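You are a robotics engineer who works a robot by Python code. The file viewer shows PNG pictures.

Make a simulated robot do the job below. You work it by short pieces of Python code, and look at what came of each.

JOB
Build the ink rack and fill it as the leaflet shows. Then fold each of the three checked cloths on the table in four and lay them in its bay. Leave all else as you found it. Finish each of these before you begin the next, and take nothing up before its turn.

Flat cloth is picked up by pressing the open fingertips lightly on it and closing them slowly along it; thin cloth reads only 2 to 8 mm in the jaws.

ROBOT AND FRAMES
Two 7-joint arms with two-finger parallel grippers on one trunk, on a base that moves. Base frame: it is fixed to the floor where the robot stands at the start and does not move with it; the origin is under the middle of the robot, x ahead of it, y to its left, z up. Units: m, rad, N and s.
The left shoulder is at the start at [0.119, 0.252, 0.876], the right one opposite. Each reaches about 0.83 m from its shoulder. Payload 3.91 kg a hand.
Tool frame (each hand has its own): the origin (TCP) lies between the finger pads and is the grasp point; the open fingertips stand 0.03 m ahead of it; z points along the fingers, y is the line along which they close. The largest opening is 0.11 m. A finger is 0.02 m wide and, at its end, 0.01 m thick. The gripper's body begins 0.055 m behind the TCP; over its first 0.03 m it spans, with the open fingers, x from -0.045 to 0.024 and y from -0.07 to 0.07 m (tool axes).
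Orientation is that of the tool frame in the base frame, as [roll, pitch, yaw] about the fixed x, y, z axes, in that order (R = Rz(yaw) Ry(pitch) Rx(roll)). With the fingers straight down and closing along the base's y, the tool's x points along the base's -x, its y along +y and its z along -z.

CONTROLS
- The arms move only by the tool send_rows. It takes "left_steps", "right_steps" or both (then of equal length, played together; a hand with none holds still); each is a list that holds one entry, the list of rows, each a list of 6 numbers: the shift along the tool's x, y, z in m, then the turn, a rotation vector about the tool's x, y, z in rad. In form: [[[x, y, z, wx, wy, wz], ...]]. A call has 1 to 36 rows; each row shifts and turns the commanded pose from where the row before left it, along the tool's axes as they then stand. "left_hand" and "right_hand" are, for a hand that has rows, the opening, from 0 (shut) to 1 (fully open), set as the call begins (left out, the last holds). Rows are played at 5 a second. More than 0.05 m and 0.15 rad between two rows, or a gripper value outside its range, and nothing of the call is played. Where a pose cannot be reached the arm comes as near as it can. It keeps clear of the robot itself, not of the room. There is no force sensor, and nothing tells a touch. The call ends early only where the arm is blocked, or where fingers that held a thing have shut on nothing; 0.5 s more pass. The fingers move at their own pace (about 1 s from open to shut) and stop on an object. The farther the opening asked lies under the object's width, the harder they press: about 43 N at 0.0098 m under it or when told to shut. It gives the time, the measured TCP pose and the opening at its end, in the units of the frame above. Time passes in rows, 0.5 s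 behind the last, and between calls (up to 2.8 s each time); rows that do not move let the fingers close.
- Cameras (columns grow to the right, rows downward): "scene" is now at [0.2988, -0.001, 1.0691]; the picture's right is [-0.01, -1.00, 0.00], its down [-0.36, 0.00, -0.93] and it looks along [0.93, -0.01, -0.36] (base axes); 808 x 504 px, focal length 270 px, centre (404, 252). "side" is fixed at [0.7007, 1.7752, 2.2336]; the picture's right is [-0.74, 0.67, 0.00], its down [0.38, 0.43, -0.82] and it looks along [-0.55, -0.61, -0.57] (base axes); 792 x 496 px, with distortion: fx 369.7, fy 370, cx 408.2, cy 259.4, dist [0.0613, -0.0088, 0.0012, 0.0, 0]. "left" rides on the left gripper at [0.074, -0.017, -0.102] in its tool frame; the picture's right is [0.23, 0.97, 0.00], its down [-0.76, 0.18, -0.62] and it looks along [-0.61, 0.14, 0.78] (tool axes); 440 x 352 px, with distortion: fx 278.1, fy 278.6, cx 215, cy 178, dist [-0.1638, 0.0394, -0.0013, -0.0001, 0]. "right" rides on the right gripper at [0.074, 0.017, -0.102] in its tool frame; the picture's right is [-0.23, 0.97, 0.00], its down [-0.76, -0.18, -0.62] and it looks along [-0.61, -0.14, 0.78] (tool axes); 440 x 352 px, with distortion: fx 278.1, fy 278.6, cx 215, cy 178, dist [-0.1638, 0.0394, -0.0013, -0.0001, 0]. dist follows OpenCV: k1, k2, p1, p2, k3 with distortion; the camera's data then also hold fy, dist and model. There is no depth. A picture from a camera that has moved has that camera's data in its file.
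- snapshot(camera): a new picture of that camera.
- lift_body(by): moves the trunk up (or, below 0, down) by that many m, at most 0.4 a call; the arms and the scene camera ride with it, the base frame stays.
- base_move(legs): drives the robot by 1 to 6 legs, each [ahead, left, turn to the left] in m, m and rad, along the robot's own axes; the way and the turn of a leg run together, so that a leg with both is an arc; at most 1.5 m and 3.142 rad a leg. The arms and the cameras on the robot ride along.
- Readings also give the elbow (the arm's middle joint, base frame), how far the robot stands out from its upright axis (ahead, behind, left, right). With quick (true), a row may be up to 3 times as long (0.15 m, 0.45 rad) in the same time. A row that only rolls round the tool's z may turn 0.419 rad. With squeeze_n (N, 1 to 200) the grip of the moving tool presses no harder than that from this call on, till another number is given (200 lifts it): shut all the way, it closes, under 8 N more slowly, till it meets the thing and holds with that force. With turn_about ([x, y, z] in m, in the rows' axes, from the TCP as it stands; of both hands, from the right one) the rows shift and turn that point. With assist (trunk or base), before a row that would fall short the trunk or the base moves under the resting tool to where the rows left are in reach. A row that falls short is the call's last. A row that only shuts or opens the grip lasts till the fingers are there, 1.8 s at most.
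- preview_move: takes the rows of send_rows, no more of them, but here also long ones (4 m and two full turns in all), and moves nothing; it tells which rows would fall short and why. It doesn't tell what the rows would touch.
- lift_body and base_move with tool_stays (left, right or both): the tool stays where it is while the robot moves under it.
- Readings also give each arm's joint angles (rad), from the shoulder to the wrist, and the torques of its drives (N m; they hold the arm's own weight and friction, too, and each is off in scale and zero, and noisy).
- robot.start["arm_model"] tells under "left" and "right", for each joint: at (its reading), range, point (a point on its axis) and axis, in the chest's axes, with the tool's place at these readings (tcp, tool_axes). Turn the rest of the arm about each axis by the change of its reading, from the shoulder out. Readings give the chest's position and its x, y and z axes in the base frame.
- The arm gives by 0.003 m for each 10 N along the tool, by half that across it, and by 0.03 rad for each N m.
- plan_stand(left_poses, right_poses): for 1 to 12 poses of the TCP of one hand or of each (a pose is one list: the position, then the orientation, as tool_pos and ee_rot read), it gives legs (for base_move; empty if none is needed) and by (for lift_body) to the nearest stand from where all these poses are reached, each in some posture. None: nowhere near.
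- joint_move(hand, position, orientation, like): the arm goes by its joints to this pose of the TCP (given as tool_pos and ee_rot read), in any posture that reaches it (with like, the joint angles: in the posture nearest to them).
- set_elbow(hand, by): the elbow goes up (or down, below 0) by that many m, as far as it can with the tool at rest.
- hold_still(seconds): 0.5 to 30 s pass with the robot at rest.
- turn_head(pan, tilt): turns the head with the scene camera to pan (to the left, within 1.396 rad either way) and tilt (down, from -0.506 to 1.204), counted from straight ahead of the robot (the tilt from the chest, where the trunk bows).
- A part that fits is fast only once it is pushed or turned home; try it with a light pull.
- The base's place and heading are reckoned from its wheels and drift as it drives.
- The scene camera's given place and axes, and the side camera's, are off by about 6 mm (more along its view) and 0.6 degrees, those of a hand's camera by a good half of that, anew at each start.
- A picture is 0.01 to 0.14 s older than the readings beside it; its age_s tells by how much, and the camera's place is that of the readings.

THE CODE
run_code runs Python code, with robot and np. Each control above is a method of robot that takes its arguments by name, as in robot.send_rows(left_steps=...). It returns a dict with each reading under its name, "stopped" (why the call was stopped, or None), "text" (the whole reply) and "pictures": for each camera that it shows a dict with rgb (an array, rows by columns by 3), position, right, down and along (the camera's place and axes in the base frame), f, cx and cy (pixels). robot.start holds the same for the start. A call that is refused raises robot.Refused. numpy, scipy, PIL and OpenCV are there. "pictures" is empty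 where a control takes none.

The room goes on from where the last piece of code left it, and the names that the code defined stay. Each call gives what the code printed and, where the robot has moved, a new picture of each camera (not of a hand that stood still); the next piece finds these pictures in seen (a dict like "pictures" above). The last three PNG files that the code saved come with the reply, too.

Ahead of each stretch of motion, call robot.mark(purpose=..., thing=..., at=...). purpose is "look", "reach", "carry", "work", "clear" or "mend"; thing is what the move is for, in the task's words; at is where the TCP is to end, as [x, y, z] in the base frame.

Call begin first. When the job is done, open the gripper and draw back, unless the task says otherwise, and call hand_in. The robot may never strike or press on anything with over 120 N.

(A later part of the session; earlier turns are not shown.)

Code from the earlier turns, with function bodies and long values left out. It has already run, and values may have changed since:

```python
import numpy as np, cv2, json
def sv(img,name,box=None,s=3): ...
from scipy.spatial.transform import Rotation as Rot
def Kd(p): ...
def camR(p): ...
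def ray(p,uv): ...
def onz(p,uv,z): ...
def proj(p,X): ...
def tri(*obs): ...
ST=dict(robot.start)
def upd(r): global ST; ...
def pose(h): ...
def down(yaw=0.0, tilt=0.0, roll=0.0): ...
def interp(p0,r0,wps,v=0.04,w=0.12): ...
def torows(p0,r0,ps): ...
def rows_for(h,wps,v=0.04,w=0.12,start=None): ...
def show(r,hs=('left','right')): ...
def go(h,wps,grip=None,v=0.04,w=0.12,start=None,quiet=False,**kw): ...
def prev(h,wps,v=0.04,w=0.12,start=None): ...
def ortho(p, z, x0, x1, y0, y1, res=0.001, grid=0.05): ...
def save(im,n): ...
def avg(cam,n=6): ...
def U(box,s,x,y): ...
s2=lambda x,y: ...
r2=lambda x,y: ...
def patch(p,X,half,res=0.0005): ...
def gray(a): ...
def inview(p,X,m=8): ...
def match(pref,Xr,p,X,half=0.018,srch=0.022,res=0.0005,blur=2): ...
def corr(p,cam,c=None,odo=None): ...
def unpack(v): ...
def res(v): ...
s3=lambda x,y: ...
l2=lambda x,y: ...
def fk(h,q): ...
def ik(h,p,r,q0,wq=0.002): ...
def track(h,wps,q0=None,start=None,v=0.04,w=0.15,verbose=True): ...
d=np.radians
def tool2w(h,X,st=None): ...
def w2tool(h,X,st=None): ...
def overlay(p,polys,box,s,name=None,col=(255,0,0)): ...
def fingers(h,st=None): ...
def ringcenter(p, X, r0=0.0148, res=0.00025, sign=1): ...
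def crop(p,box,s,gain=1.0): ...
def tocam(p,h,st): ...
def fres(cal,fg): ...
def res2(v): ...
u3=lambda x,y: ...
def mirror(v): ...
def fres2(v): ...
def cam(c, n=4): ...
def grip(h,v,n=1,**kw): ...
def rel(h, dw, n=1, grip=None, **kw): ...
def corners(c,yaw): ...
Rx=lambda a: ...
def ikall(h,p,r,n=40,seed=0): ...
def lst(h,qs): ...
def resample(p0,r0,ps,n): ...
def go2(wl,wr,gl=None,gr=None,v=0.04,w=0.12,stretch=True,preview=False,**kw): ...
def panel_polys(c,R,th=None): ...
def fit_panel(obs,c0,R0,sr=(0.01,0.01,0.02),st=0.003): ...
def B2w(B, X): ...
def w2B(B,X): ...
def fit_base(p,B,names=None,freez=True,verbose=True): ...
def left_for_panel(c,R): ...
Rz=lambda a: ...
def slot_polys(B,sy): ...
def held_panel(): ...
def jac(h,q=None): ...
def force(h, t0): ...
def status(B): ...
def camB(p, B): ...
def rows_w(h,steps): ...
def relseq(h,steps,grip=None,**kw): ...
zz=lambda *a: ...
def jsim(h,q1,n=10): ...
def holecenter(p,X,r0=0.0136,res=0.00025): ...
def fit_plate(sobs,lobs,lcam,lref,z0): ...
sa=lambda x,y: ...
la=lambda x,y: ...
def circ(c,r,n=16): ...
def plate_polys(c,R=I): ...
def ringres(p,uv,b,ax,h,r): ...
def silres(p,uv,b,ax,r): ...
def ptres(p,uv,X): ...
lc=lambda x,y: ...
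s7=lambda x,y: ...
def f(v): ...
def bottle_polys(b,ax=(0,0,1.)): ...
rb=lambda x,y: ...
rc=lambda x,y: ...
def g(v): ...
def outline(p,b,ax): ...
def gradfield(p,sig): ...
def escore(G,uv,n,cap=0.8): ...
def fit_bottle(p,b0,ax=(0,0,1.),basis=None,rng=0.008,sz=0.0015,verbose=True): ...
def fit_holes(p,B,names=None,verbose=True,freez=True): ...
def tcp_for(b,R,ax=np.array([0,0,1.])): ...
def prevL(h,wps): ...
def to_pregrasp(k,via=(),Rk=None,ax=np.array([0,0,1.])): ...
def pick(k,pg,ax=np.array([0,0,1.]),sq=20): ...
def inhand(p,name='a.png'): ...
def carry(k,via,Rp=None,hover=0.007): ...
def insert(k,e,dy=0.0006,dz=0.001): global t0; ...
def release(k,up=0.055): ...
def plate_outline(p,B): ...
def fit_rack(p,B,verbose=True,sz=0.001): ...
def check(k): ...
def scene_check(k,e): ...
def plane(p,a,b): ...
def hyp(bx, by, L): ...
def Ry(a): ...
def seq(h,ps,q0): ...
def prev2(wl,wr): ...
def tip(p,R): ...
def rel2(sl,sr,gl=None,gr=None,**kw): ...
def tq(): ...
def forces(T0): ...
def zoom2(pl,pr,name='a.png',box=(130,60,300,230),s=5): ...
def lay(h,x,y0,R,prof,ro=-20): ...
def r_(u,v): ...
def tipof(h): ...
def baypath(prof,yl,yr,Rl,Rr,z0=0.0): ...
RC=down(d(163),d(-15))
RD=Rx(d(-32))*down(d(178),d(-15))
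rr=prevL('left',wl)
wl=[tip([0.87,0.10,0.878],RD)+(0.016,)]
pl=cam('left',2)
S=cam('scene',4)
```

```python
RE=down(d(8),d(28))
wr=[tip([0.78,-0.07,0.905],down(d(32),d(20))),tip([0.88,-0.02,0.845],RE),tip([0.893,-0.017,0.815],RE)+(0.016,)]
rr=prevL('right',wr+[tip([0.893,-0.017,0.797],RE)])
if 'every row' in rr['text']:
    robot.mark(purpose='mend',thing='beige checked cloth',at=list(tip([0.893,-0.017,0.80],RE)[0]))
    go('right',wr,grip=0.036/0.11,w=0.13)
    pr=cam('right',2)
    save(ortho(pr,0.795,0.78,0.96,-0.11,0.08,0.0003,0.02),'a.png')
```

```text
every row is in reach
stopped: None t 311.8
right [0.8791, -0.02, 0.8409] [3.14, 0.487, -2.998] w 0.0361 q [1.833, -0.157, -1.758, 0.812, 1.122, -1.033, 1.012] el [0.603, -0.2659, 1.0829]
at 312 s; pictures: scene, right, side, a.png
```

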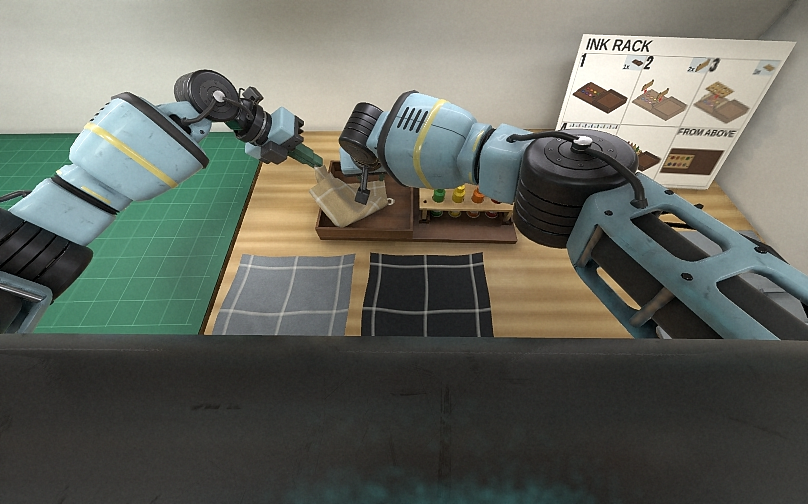

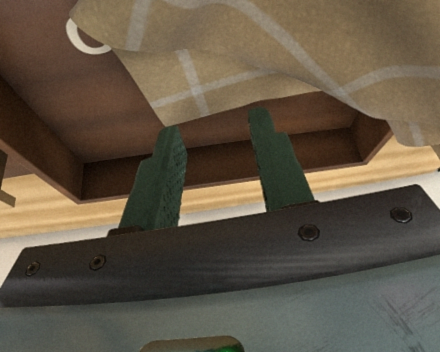

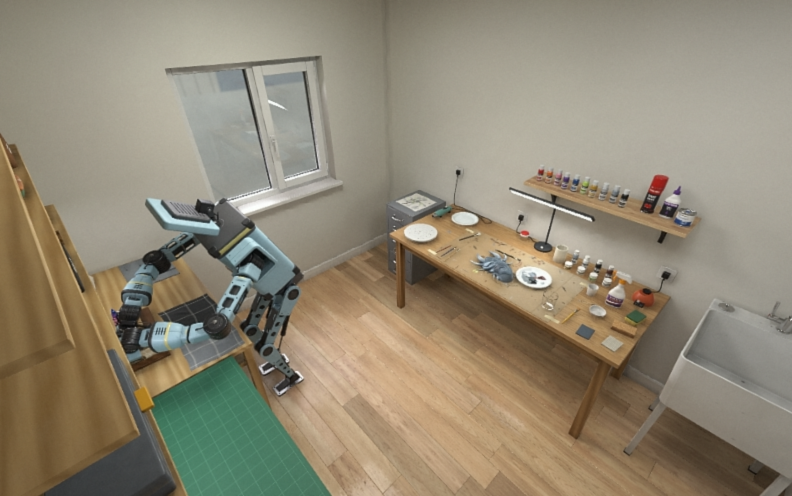

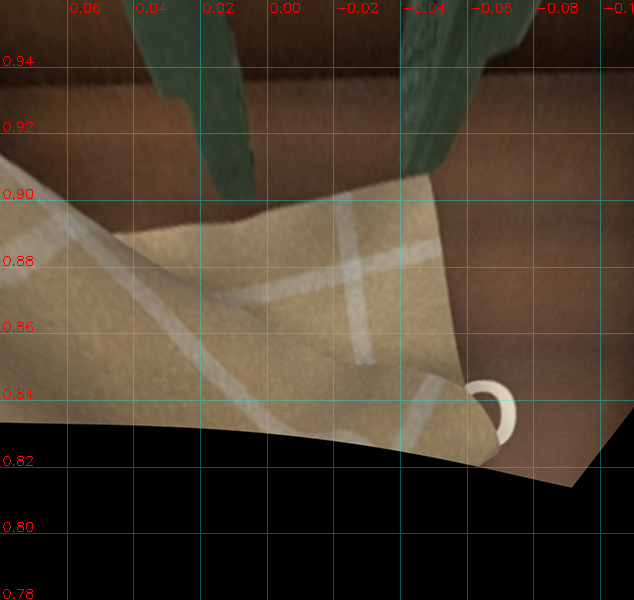

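```python
go('right',[tip([0.894,-0.022,0.806],RE)+(0.006,)]);T0=tq();z0=ST['right_tool_pos'][2]
relseq('right',zz(-.004,-.004));F=force('right',T0['right']);print(F.round(1),ST['right_tool_pos'][2]-z0+0.008,tipof('right'))
```

```text
stopped: None t 312.6
right [0.8802, -0.0229, 0.8323] [3.14, 0.487, -3.007] w 0.0361 q [1.817, -0.159, -1.759, 0.794, 1.114, -1.023, 1.014] el [0.602, -0.266, 1.0781]
stopped: None t 313.2
right [0.8803, -0.0231, 0.828] [3.141, 0.491, -3.006] w 0.0361 q [1.806, -0.166, -1.761, 0.78, 1.105, -1.014, 1.011] el [0.6011, -0.264, 1.0752]
tq [16.14, -2.39, 4.26, -0.14, 0.18, 0.01, 0.03]
[ 1.4  1.6 -7.8 -0.1  0.1 -0.1] 0.0036999999999999186 [ 0.8943 -0.0212  0.8015]
at 313 s; pictures: scene, right, side
```

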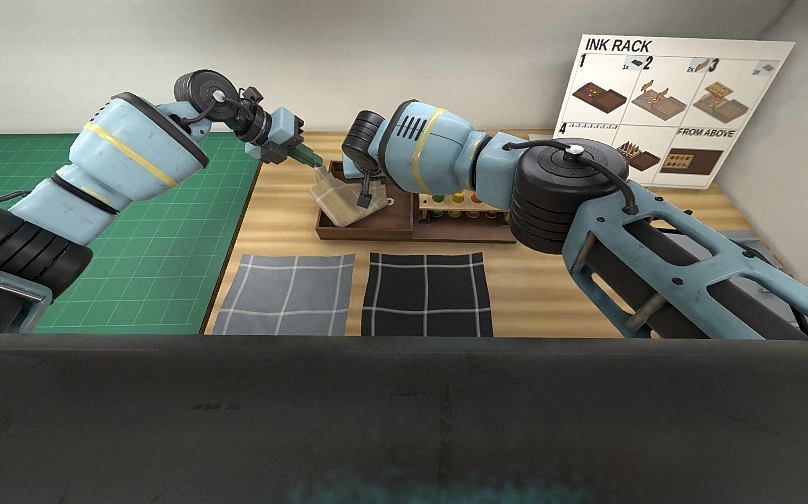

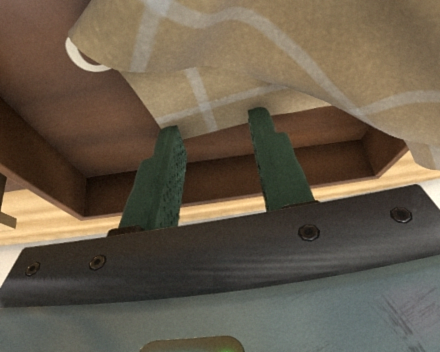

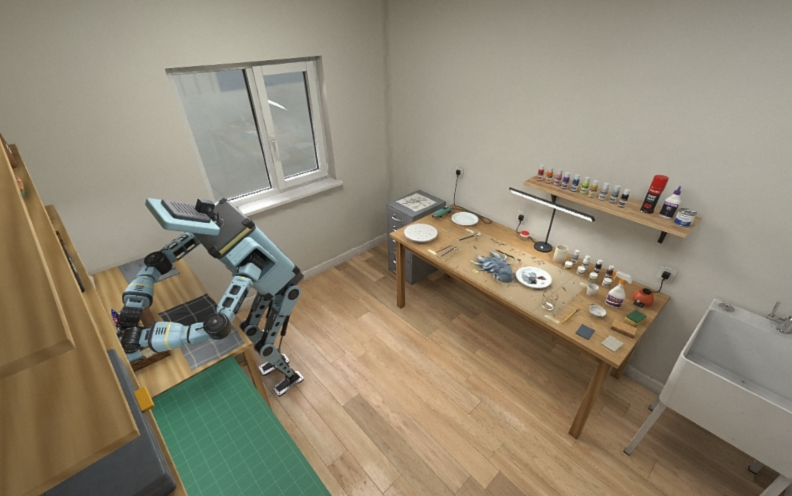

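```python
relseq('right',[[0,0,0.0015]]+[[0,0,0]]*6,grip=0,squeeze_n=20)
pr=cam('right',2);sv(pr['rgb'],'a.png',(90,20,350,200),4);print(ST['right_grip_width'])
```

```text
stopped: None t 315.1
right [0.8802, -0.0228, 0.8278] [-3.14, 0.494, -3.004] w 0.0022 q [1.806, -0.162, -1.761, 0.787, 1.098, -1.014, 1.018] el [0.6009, -0.2648, 1.074]
tq [17.94, -1.53, 4.75, 0.22, -0.13, 0.13, 0.04]
0.0022
at 315 s; pictures: scene, right, side, a.png
```

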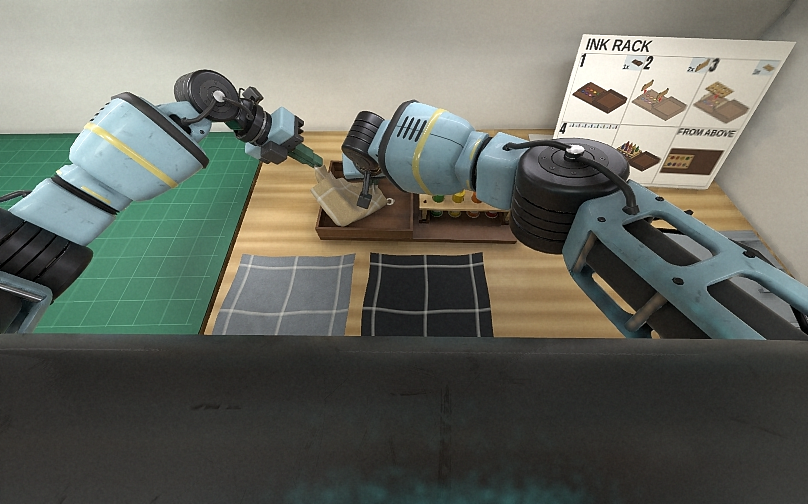

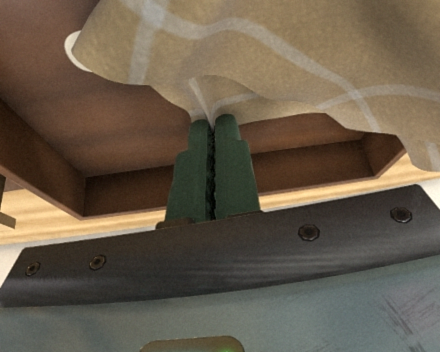

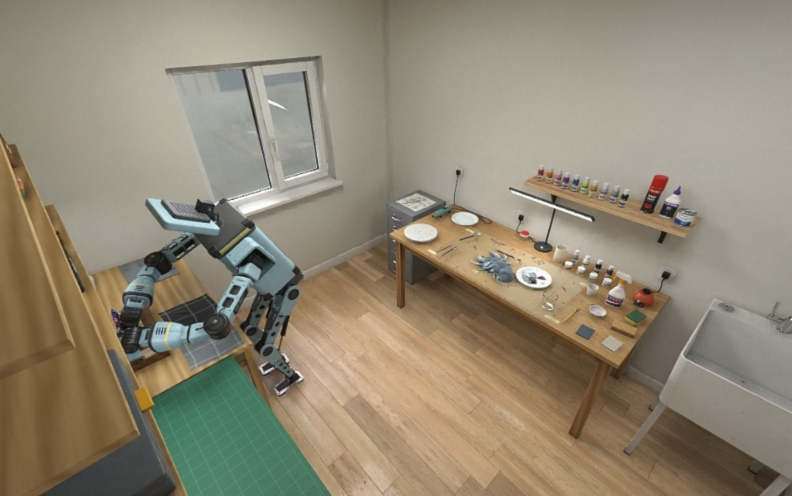

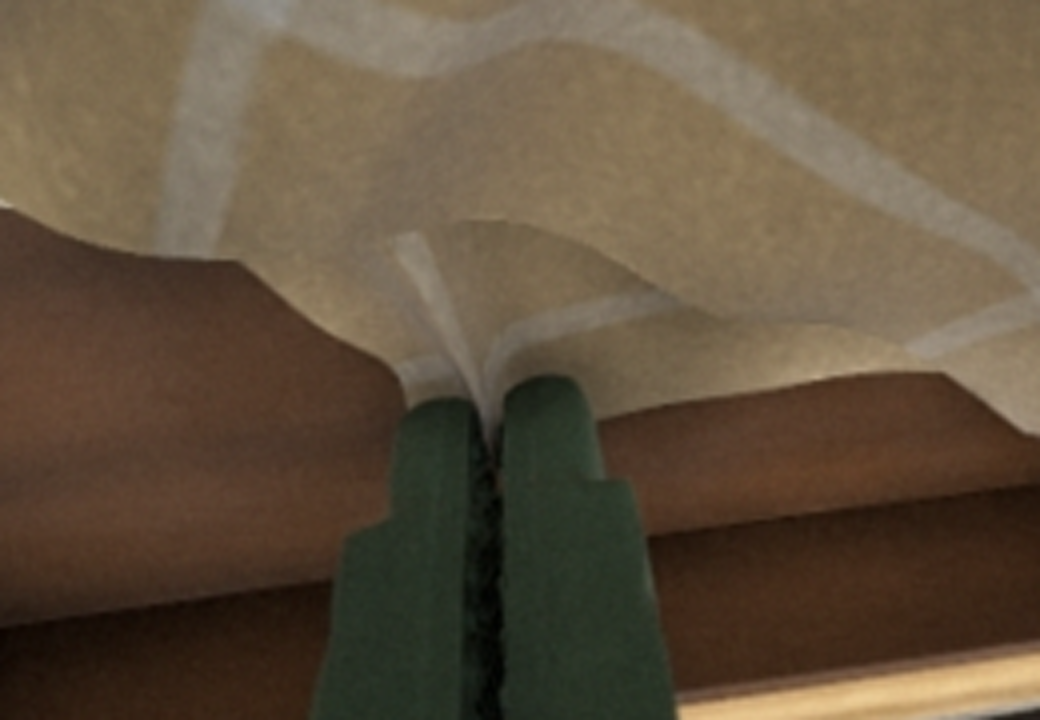

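```python
def RLh(t,ro=20): return Ry(d(-t))*Rx(d(-ro))*down(d(180),0)
def RRh(t,ro=8): return Ry(d(-t))*Rx(d(ro))*down(0,0)
wl=[tip([0.872,0.105,0.895],RD),tip([0.872,0.12,0.93],RLh(22,28)),tip([0.84,0.126,1.02],RLh(30,24)),tip([0.77,0.122,1.09],RLh(30))]
wr=[tip([0.89,-0.022,0.83],RE),tip([0.878,-0.03,0.915],RRh(30,3)),tip([0.84,-0.039,1.017],RRh(32,6)),tip([0.77,-0.046,1.087],RRh(30))]
def go2s(wl,wr,gl=None,gr=None,v=0.025,w=0.12,preview=False,**kw):
    # both hands pass their waypoints together
    a,b=[],[];sl,sr=pose('left'),pose('right');l0,r0=sl,sr
    for A,B in zip(wl,wr):
        n=max(len(interp(*l0,[A],v,w)),len(interp(*r0,[B],v,w)))
        for (p0,R0),W,out in((l0,A,a),(r0,B,b)):
            rv=(R0.inv()*W[1]).as_rotvec()
            out+=[(p0+(np.array(W[0])-p0)*i/n,R0*Rot.from_rotvec(rv*i/n)) for i in range(1,n+1)]
        l0,r0=(np.array(A[0]),A[1]),(np.array(B[0]),B[1])
    a,b=torows(*sl,a),torows(*sr,b)
    if preview:
        r=robot.preview_move(left_steps=[a[:36]],right_steps=[b[:36]]);print(len(a),r['text']);return r
    for i in range(0,len(a),36):
        k={'left_steps':[a[i:i+36]],'right_steps':[b[i:i+36]]}
        if gl is not None:k['left_hand']=float(gl)
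        if gr is not None:k['right_hand']=float(gr)
        r=upd(robot.send_rows(**k,**kw))
        if r.get('stopped'): print(r['text']);break
    show(r);return r
rr=go2s(wl,wr,preview=True)
if 'every row' in rr['text']:
    robot.mark(purpose='mend',thing='beige checked cloth',at=list(wr[-1][0]))
    go2s(wl,wr)
    S=cam('scene',3);sv(S['rgb'],'a.png',(200,30,520,280),4)
```

```text
15 every row is in reach
stopped: None t 318.8
left [0.756, 0.1313, 1.1144] [2.794, -0.519, 0.003] w 0.0022 q [1.817, 0.929, -0.913, 1.97, -1.712, 1.496, 0.88] el [0.5012, 0.4081, 1.12]
right [0.756, -0.05, 1.1124] [3.009, 0.52, 3.142] w 0.0022 q [2.286, 0.176, -1.496, 1.632, 1.339, -1.485, 1.445] el [0.607, -0.376, 1.2361]
at 319 s; pictures: scene, right, left, side, a.png
```

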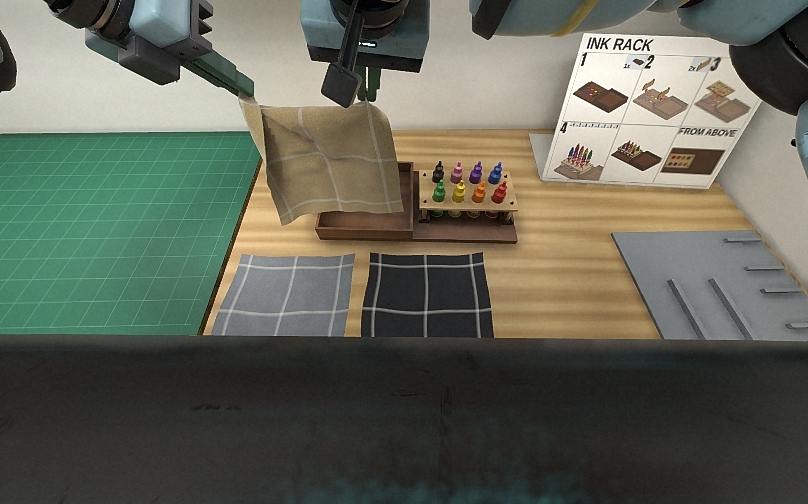

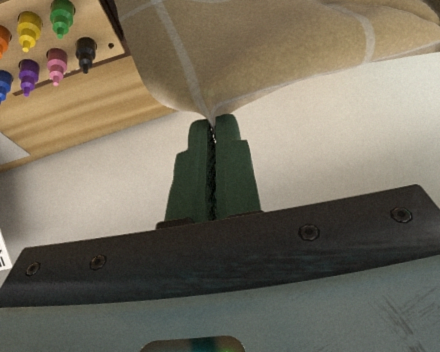

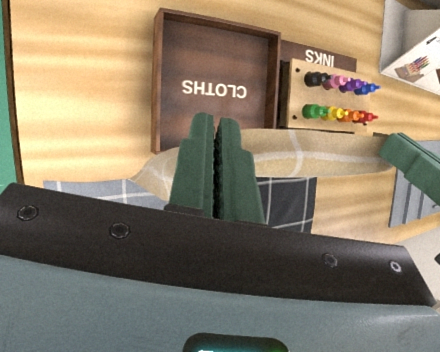

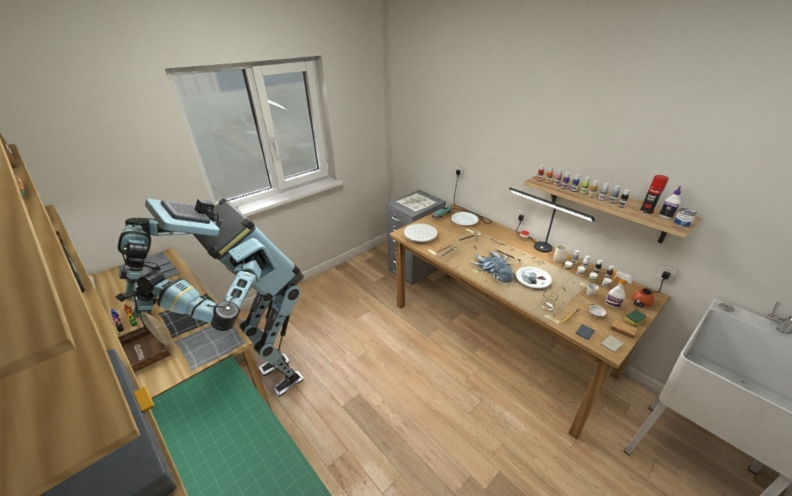

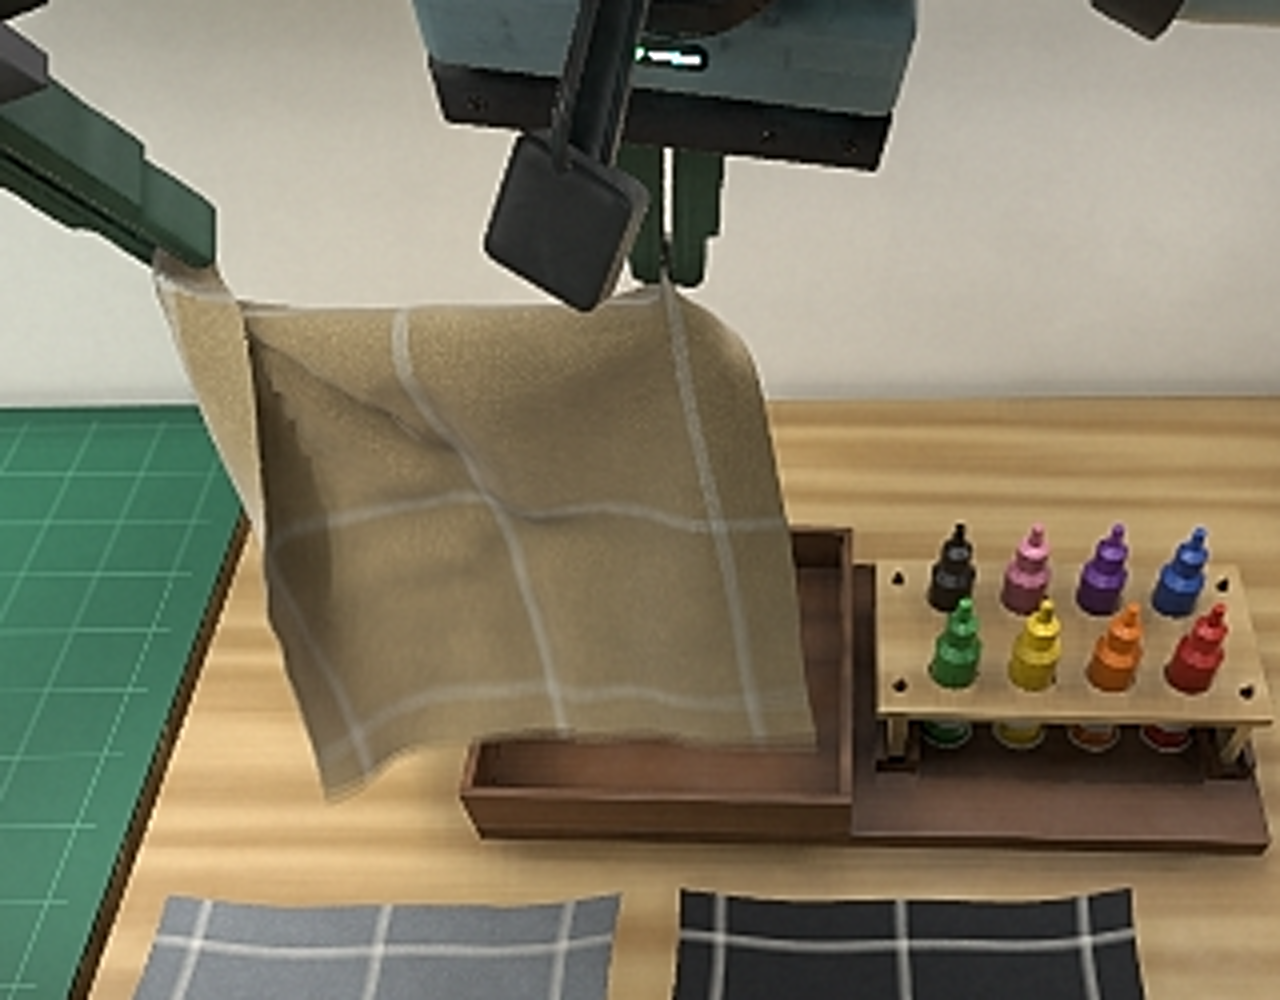

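```python
def RLy(t,yaw,ro=20): return Ry(d(-t))*Rx(d(-ro))*down(d(yaw),0)
wl=[tip([0.735,0.07,1.09],RLy(26,130)),tip([0.722,0.008,1.088],RLy(23,80)),tip([0.72,-0.05,1.085],RLy(22,30))]
wr=[tip([0.735,-0.098,1.087],RRh(26)),tip([0.722,-0.160,1.085],RRh(23)),tip([0.72,-0.218,1.082],RRh(22))]
rr=go2s(wl,wr,w=0.145,preview=True)
if 'every row' in rr['text']:
    go2s(wl,wr,w=0.145)
    r=upd(robot.base_move(legs=[[-0.06,-0.29,0.0]]));show(r);print(ST['robot x, y, heading'])
    S=cam('scene',3);sv(S['rgb'],'a.png',(260,30,580,340),3)
```

```text
18 every row is in reach
stopped: None t 325.7
left [0.7096, -0.0391, 1.1108] [-2.651, 0.168, -2.65] w 0.0022 q [1.998, 0.541, -1.145, 1.983, -1.731, 1.545, -1.286] el [0.583, 0.305, 1.156]
right [0.7094, -0.2222, 1.1083] [2.994, 0.379, -3.141] w 0.0022 q [2.232, 0.695, -1.398, 2.023, 1.524, -1.545, 1.318] el [0.5539, -0.5382, 1.2131]
stopped: None t 328.8
left [0.651, -0.3339, 1.1108] [-2.658, 0.169, -2.651] w 0.0022 q [2.002, 0.538, -1.148, 1.979, -1.731, 1.552, -1.283] el [0.5259, 0.0102, 1.1569]
right [0.6499, -0.5162, 1.1079] [2.993, 0.379, 3.138] w 0.0022 q [2.232, 0.693, -1.398, 2.025, 1.522, -1.545, 1.321] el [0.4941, -0.8311, 1.213]
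[0.1692, -0.3885, -0.0]
at 329 s; pictures: scene, right, left, side, a.png
```

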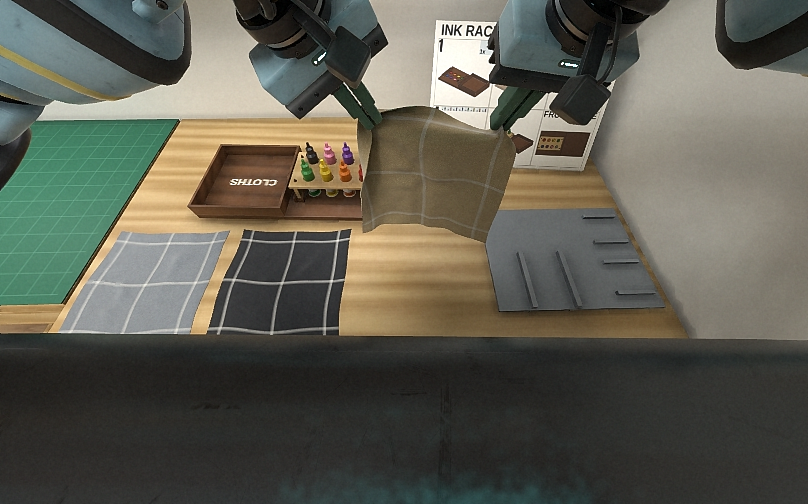

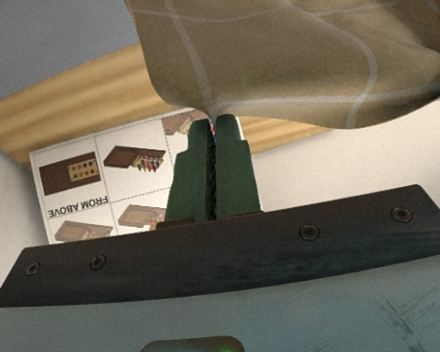

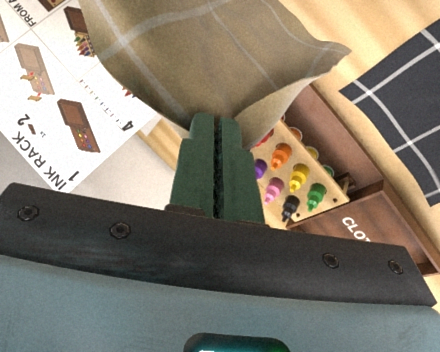

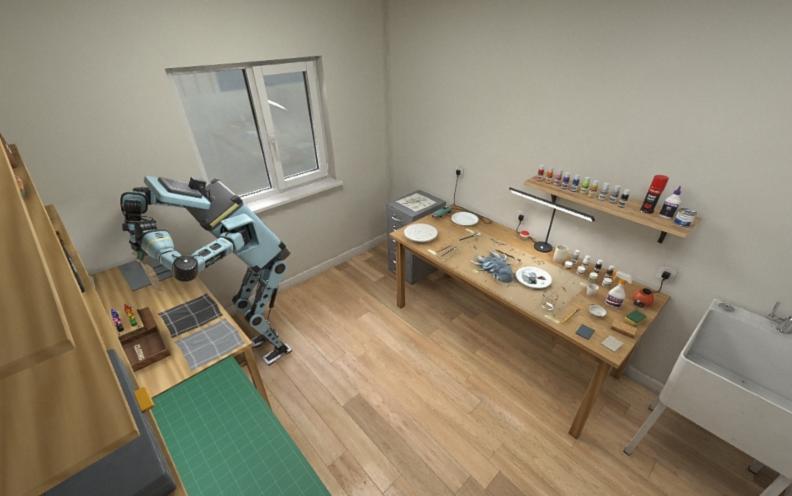

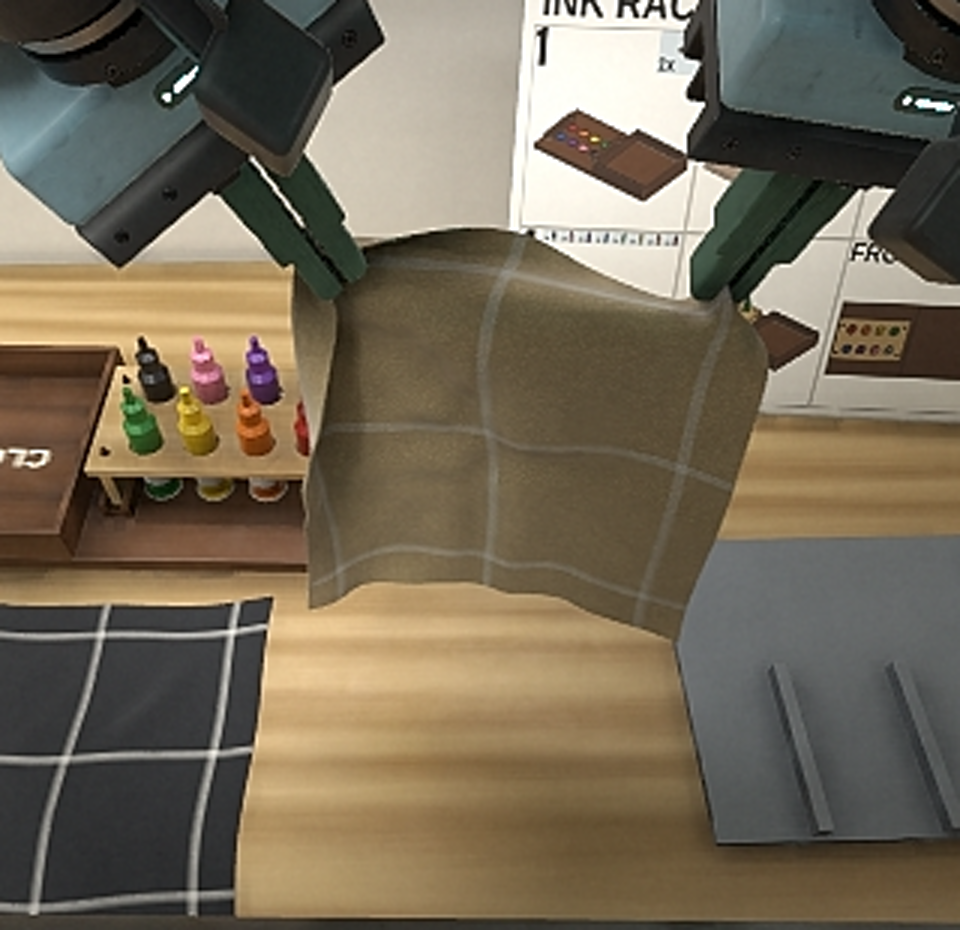

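```python
prof=[(0.57,1.075,8,18),(0.48,1.04,-12,16),(0.472,1.008,-12,16),(0.525,0.968,-8,14),(0.605,0.895,0,12),(0.668,0.832,8,8),(0.698,0.793,14,5)]
wl=[tip([x,-0.328,z+0.002],RLy(t,(15 if i==0 else 0),ro)) for i,(x,z,t,ro) in enumerate(prof)]
wr=[tip([x,-0.508,z-0.001],RRh(t,ro)) for x,z,t,ro in prof]
track('right',wr)
rr=go2s(wl,wr,v=0.022,preview=True)
```

```text
[ 0.566 -0.517  1.102] err 0.0000 q [ 2.18  0.82 -1.3   2.19  1.81 -1.49  1.4 ] margin 0.32 el [ 0.47 -0.86  1.2 ]
[ 0.486 -0.516  1.067] err 0.0000 q [ 2.12  0.82 -1.33  2.28  2.05 -1.49  1.54] margin 0.23 el [ 0.47 -0.87  1.18]
[ 0.478 -0.516  1.035] err 0.0000 q [ 2.06  0.84 -1.37  2.34  1.97 -1.44  1.55] margin 0.17 el [ 0.47 -0.87  1.16]
[ 0.529 -0.515  0.996] err 0.0000 q [ 2.    0.8  -1.45  2.22  1.8  -1.44  1.44] margin 0.29 el [ 0.48 -0.86  1.15]
[ 0.605 -0.514  0.923] err 0.0000 q [ 1.91  0.73 -1.56  2.02  1.52 -1.35  1.29] margin 0.49 el [ 0.49 -0.84  1.12]
[ 0.664 -0.512  0.86 ] err 0.0000 q [ 1.84  0.63 -1.65  1.84  1.29 -1.25  1.24] margin 0.67 el [ 0.51 -0.81  1.1 ]
[ 0.691 -0.511  0.821] err 0.0000 q [ 1.79  0.57 -1.71  1.75  1.12 -1.19  1.27] margin 0.77 el [ 0.51 -0.8   1.08]
25 every row is in reach
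at 330 s; pictures: scene, side
```

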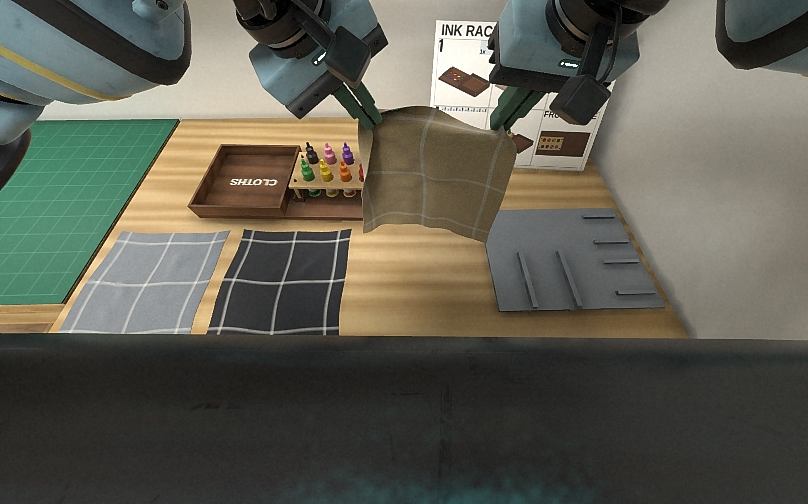

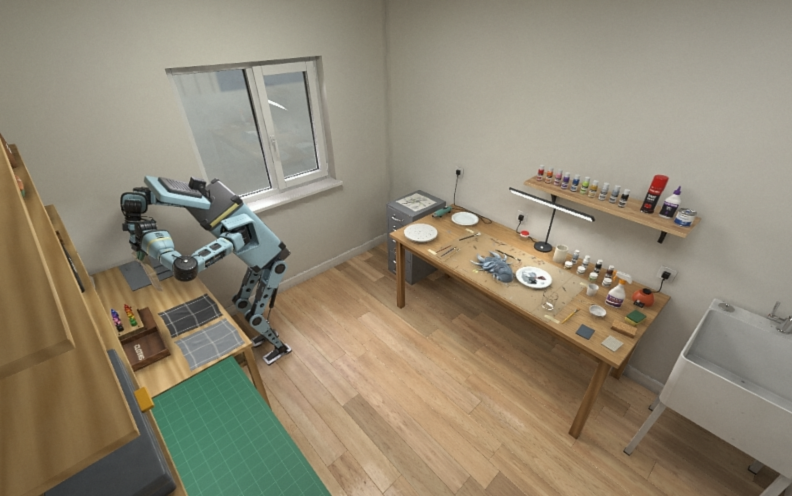

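```python
wl=[tip([x,-0.326,z+0.002],RLy(t,(15 if i==0 else 0),max(ro,8)+4)) for i,(x,z,t,ro) in enumerate(prof)]
wr=[tip([x,-0.506,z-0.001],RRh(t,-2 if i<5 else 0)) for i,(x,z,t,ro) in enumerate(prof)]
track('right',wr)
rr=go2s(wl,wr,v=0.022,preview=True)
S=cam('scene',3);save(ortho(S,0.780,0.42,0.80,-0.98,-0.15,0.001),'a.png')
```

```text
[ 0.566 -0.505  1.104] err 0.0000 q [ 2.31  0.58 -1.42  2.09  1.8  -1.75  1.54] margin 0.26 el [ 0.51 -0.8   1.24]
[ 0.486 -0.505  1.068] err 0.0000 q [ 2.21  0.59 -1.42  2.19  2.07 -1.71  1.64] margin 0.30 el [ 0.51 -0.8   1.21]
[ 0.478 -0.505  1.036] err 0.0000 q [ 2.16  0.6  -1.46  2.24  1.99 -1.66  1.67] margin 0.27 el [ 0.51 -0.81  1.19]
[ 0.529 -0.505  0.997] err 0.0000 q [ 2.1   0.6  -1.54  2.14  1.81 -1.64  1.55] margin 0.37 el [ 0.52 -0.8   1.17]
[ 0.605 -0.505  0.924] err 0.0000 q [ 2.    0.57 -1.66  1.96  1.51 -1.52  1.4 ] margin 0.48 el [ 0.52 -0.79  1.14]
[ 0.664 -0.506  0.861] err 0.0000 q [ 1.9   0.54 -1.73  1.8   1.29 -1.35  1.32] margin 0.66 el [ 0.52 -0.79  1.11]
[ 0.691 -0.506  0.821] err 0.0000 q [ 1.84  0.51 -1.77  1.72  1.12 -1.25  1.33] margin 0.76 el [ 0.53 -0.78  1.09]
25 every row is in reach
at 330 s; pictures: scene, side, a.png
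```

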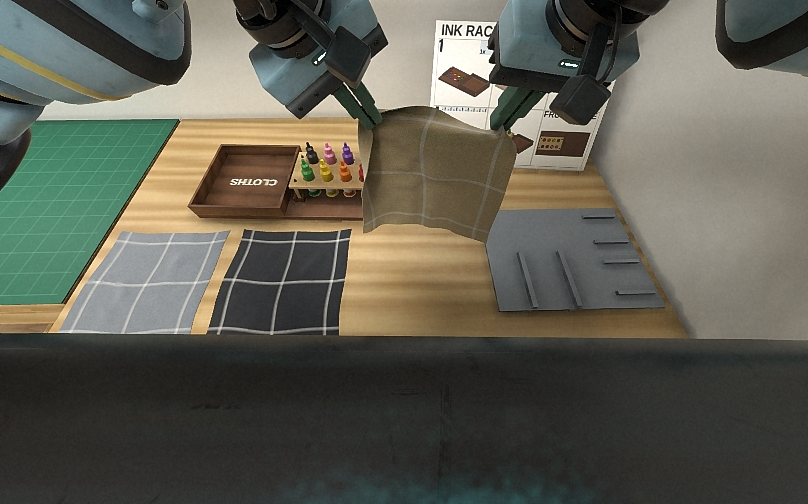

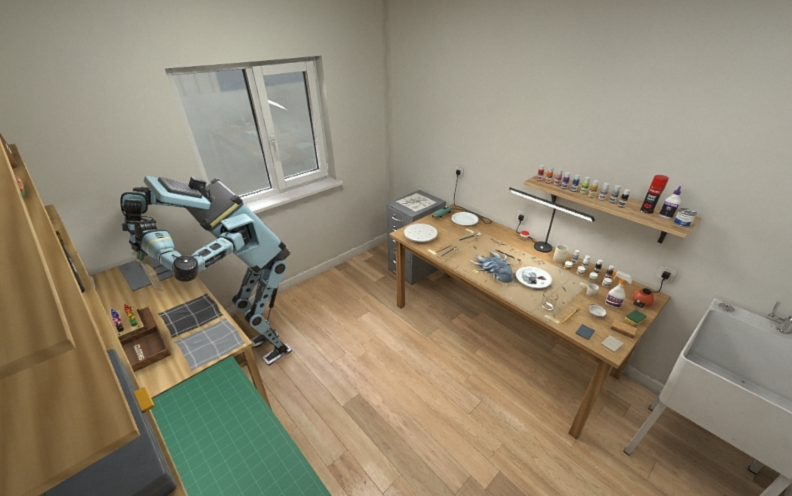

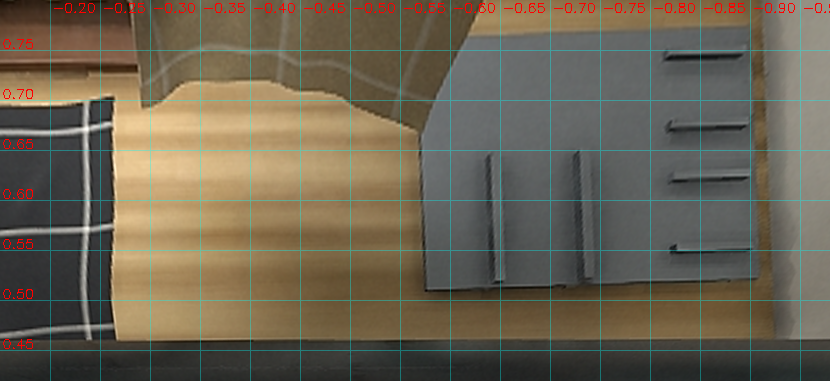

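```python
robot.mark(purpose='mend',thing='beige checked cloth',at=list(wr[-1][0]))
go2s(wl,wr,v=0.022)
S=cam('scene',3);pl,pr=cam('left',2),cam('right',2)
save(np.hstack([ortho(p,0.781,0.42,0.76,-0.60,-0.24,0.0007,0.02) for p in(S,pl,pr)]),'a.png')
```

```text
stopped: None t 335.3
left [0.6913, -0.3194, 0.8239] [-2.932, 0.245, 3.14] w 0.0022 q [1.58, 0.492, -1.433, 1.703, -2.11, 1.26, -1.955] el [0.5062, -0.0049, 1.0231]
right [0.6908, -0.5052, 0.8213] [-3.138, 0.243, 3.14] w 0.0022 q [1.827, 0.51, -1.754, 1.721, 1.115, -1.26, 1.321] el [0.525, -0.7771, 1.0861]
at 335 s; pictures: scene, right, left, side, a.png
```

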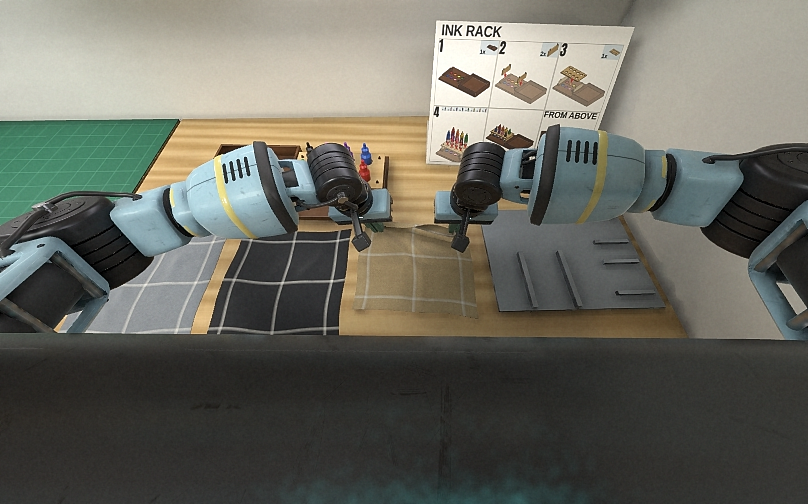

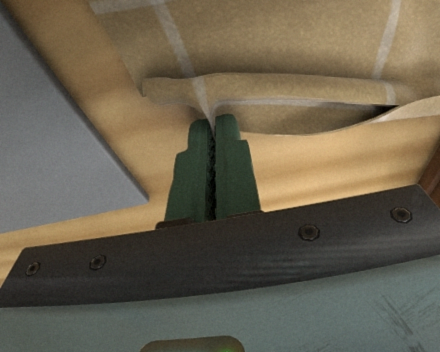

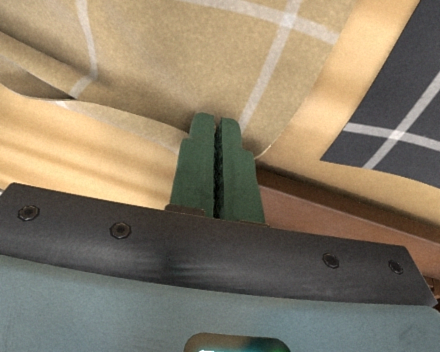

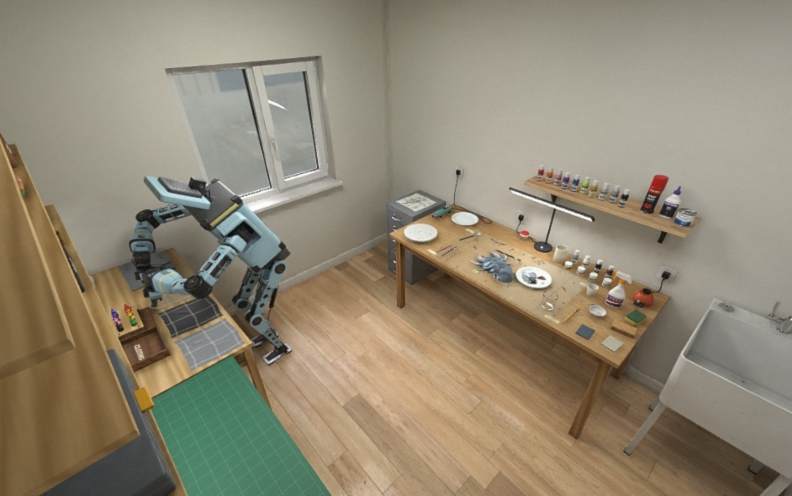

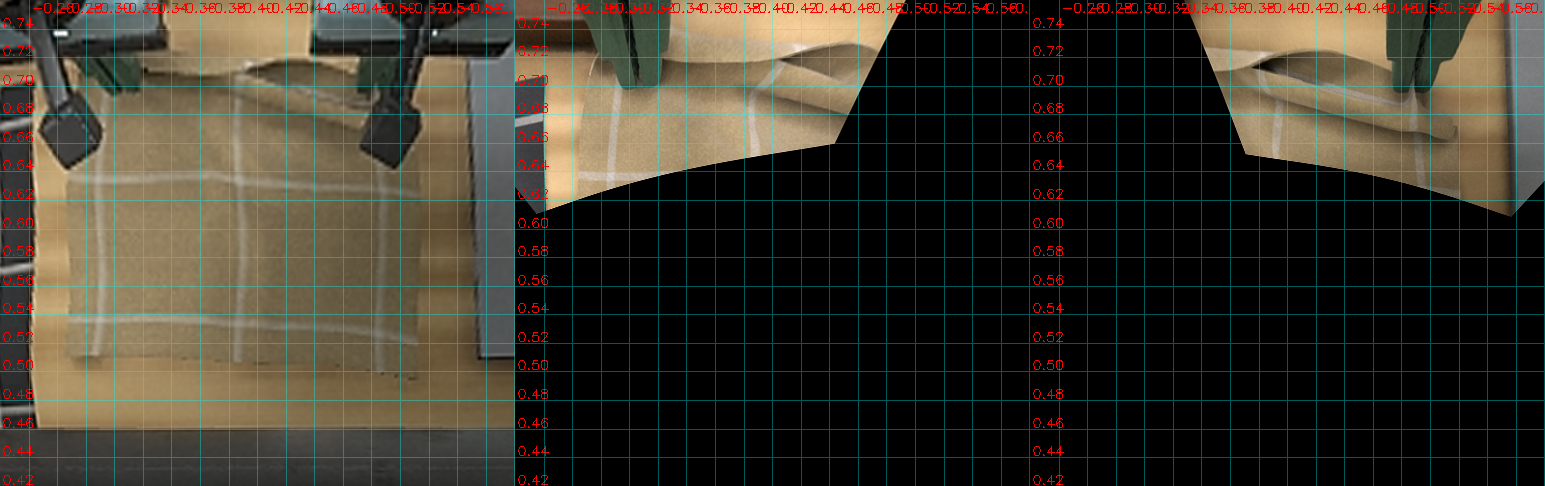

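```python
wl=[tip([0.715,-0.324,0.818],RLy(14,0,12)),tip([0.744,-0.322,0.812],RLy(14,0,10))]
wr=[tip([0.715,-0.507,0.810],RRh(14,0)),tip([0.742,-0.509,0.795],RRh(14,0))]
go2s(wl,wr,v=0.012)
S=cam('scene',3);pl,pr=cam('left',2),cam('right',2)
save(np.hstack([ortho(p,0.781,0.46,0.80,-0.60,-0.24,0.0007,0.02) for p in(S,pl,pr)]),'a.png')
```

```text
stopped: None t 336.9
left [0.7368, -0.3175, 0.8406] [-2.962, 0.246, 3.138] w 0.0022 q [1.641, 0.424, -1.414, 1.525, -2.042, 1.278, -2.07] el [0.5209, -0.026, 1.0381]
right [0.7345, -0.5071, 0.8247] [3.135, 0.246, 3.142] w 0.0022 q [1.824, 0.464, -1.717, 1.545, 1.168, -1.229, 1.18] el [0.53, -0.763, 1.085]
at 337 s; pictures: scene, right, left, side, a.png
```

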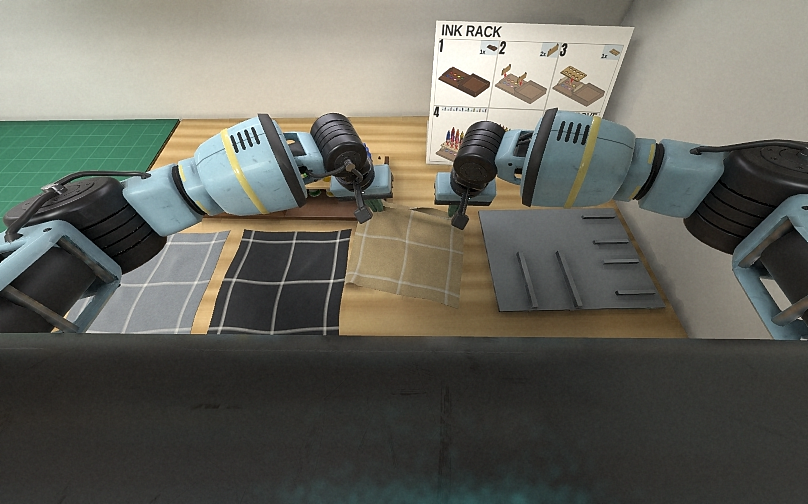

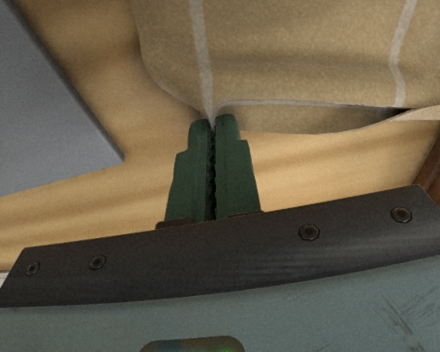

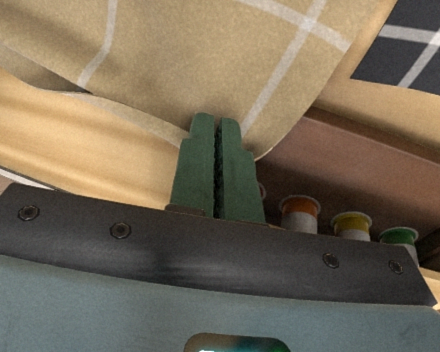

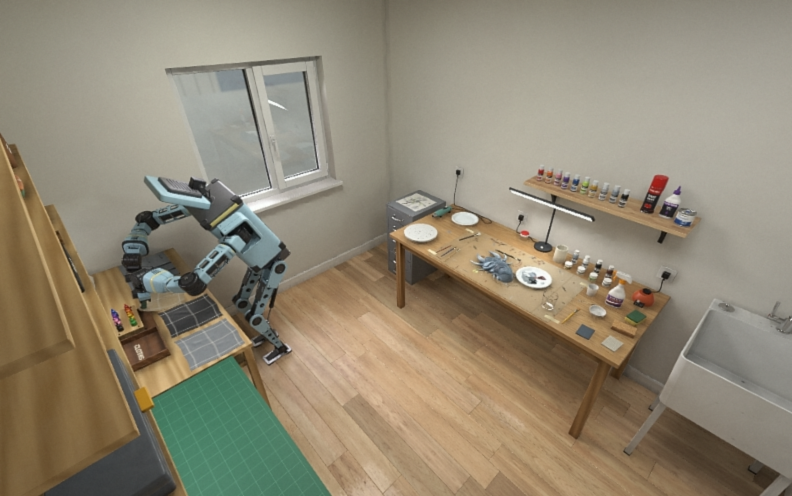

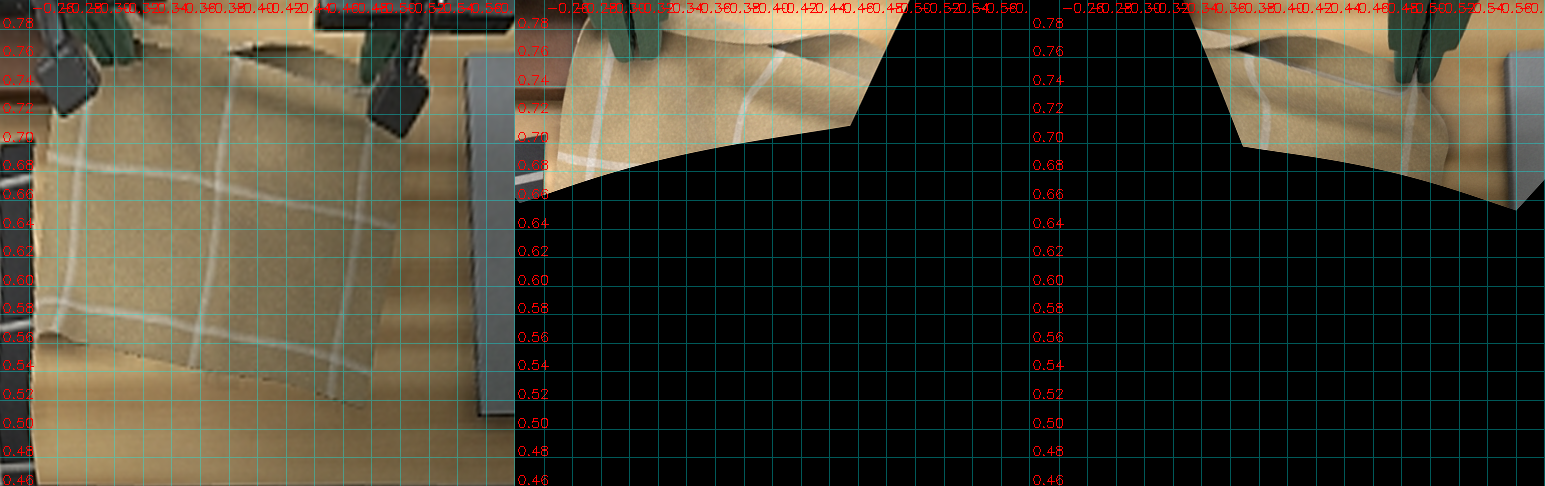

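```python
robot.mark(purpose='clear',thing='beige checked cloth',at=[0.72,-0.50,0.88])
rel2([[0,0,0]],[[0,0,0]],0.03/0.11,0.03/0.11)
RL=down(d(79),d(-6));RR=down(d(79),d(2))
wl=[tip([0.748,-0.322,0.845],RLy(14,0,10)),tip([0.715,-0.305,0.87],RLy(6,38,8)),tip([0.675,-0.297,0.84],RL)]
wr=[tip([0.748,-0.509,0.83],RRh(14,0)),tip([0.70,-0.505,0.855],Ry(d(-6))*down(d(38),0)),tip([0.635,-0.495,0.83],RR)]
rr=go2s(wl,wr,w=0.145,preview=True)
if 'every row' in rr['text']:
    robot.mark(purpose='reach',thing='beige checked cloth',at=[0.635,-0.495,0.81])
    go2s(wl,wr,0.044/0.11,0.044/0.11,w=0.145)
    S=cam('scene',3);pl,pr=cam('left',2),cam('right',2)
    save(np.hstack([ortho(p,z,0.48,0.82,-0.56,-0.22,0.0006,0.02) for p,z in((S,0.780),(pl,0.783),(pr,0.779))]),'a.png')
```

```text
stopped: None t 337.5
left [0.7369, -0.3159, 0.8409] [-2.967, 0.244, -3.14] w 0.0302 q [1.642, 0.426, -1.415, 1.527, -2.044, 1.283, -2.063] el [0.5209, -0.026, 1.0381]
right [0.7348, -0.5096, 0.8242] [3.138, 0.248, -3.141] w 0.0302 q [1.822, 0.468, -1.717, 1.545, 1.166, -1.229, 1.178] el [0.53, -0.7639, 1.0851]
13 every row is in reach
stopped: None t 340.6
left [0.6755, -0.2945, 0.869] [-3.14, -0.105, -1.759] w 0.0442 q [1.581, 0.45, -1.246, 1.632, -1.892, 1.627, -0.663] el [0.5129, -0.017, 1.0271]
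right [0.6343, -0.4957, 0.8594] [3.14, 0.033, -1.759] w 0.0442 q [1.922, 0.532, -1.754, 1.817, 1.438, -1.335, -0.079] el [0.5262, -0.7838, 1.1161]
at 341 s; pictures: scene, right, left, side, a.png
```

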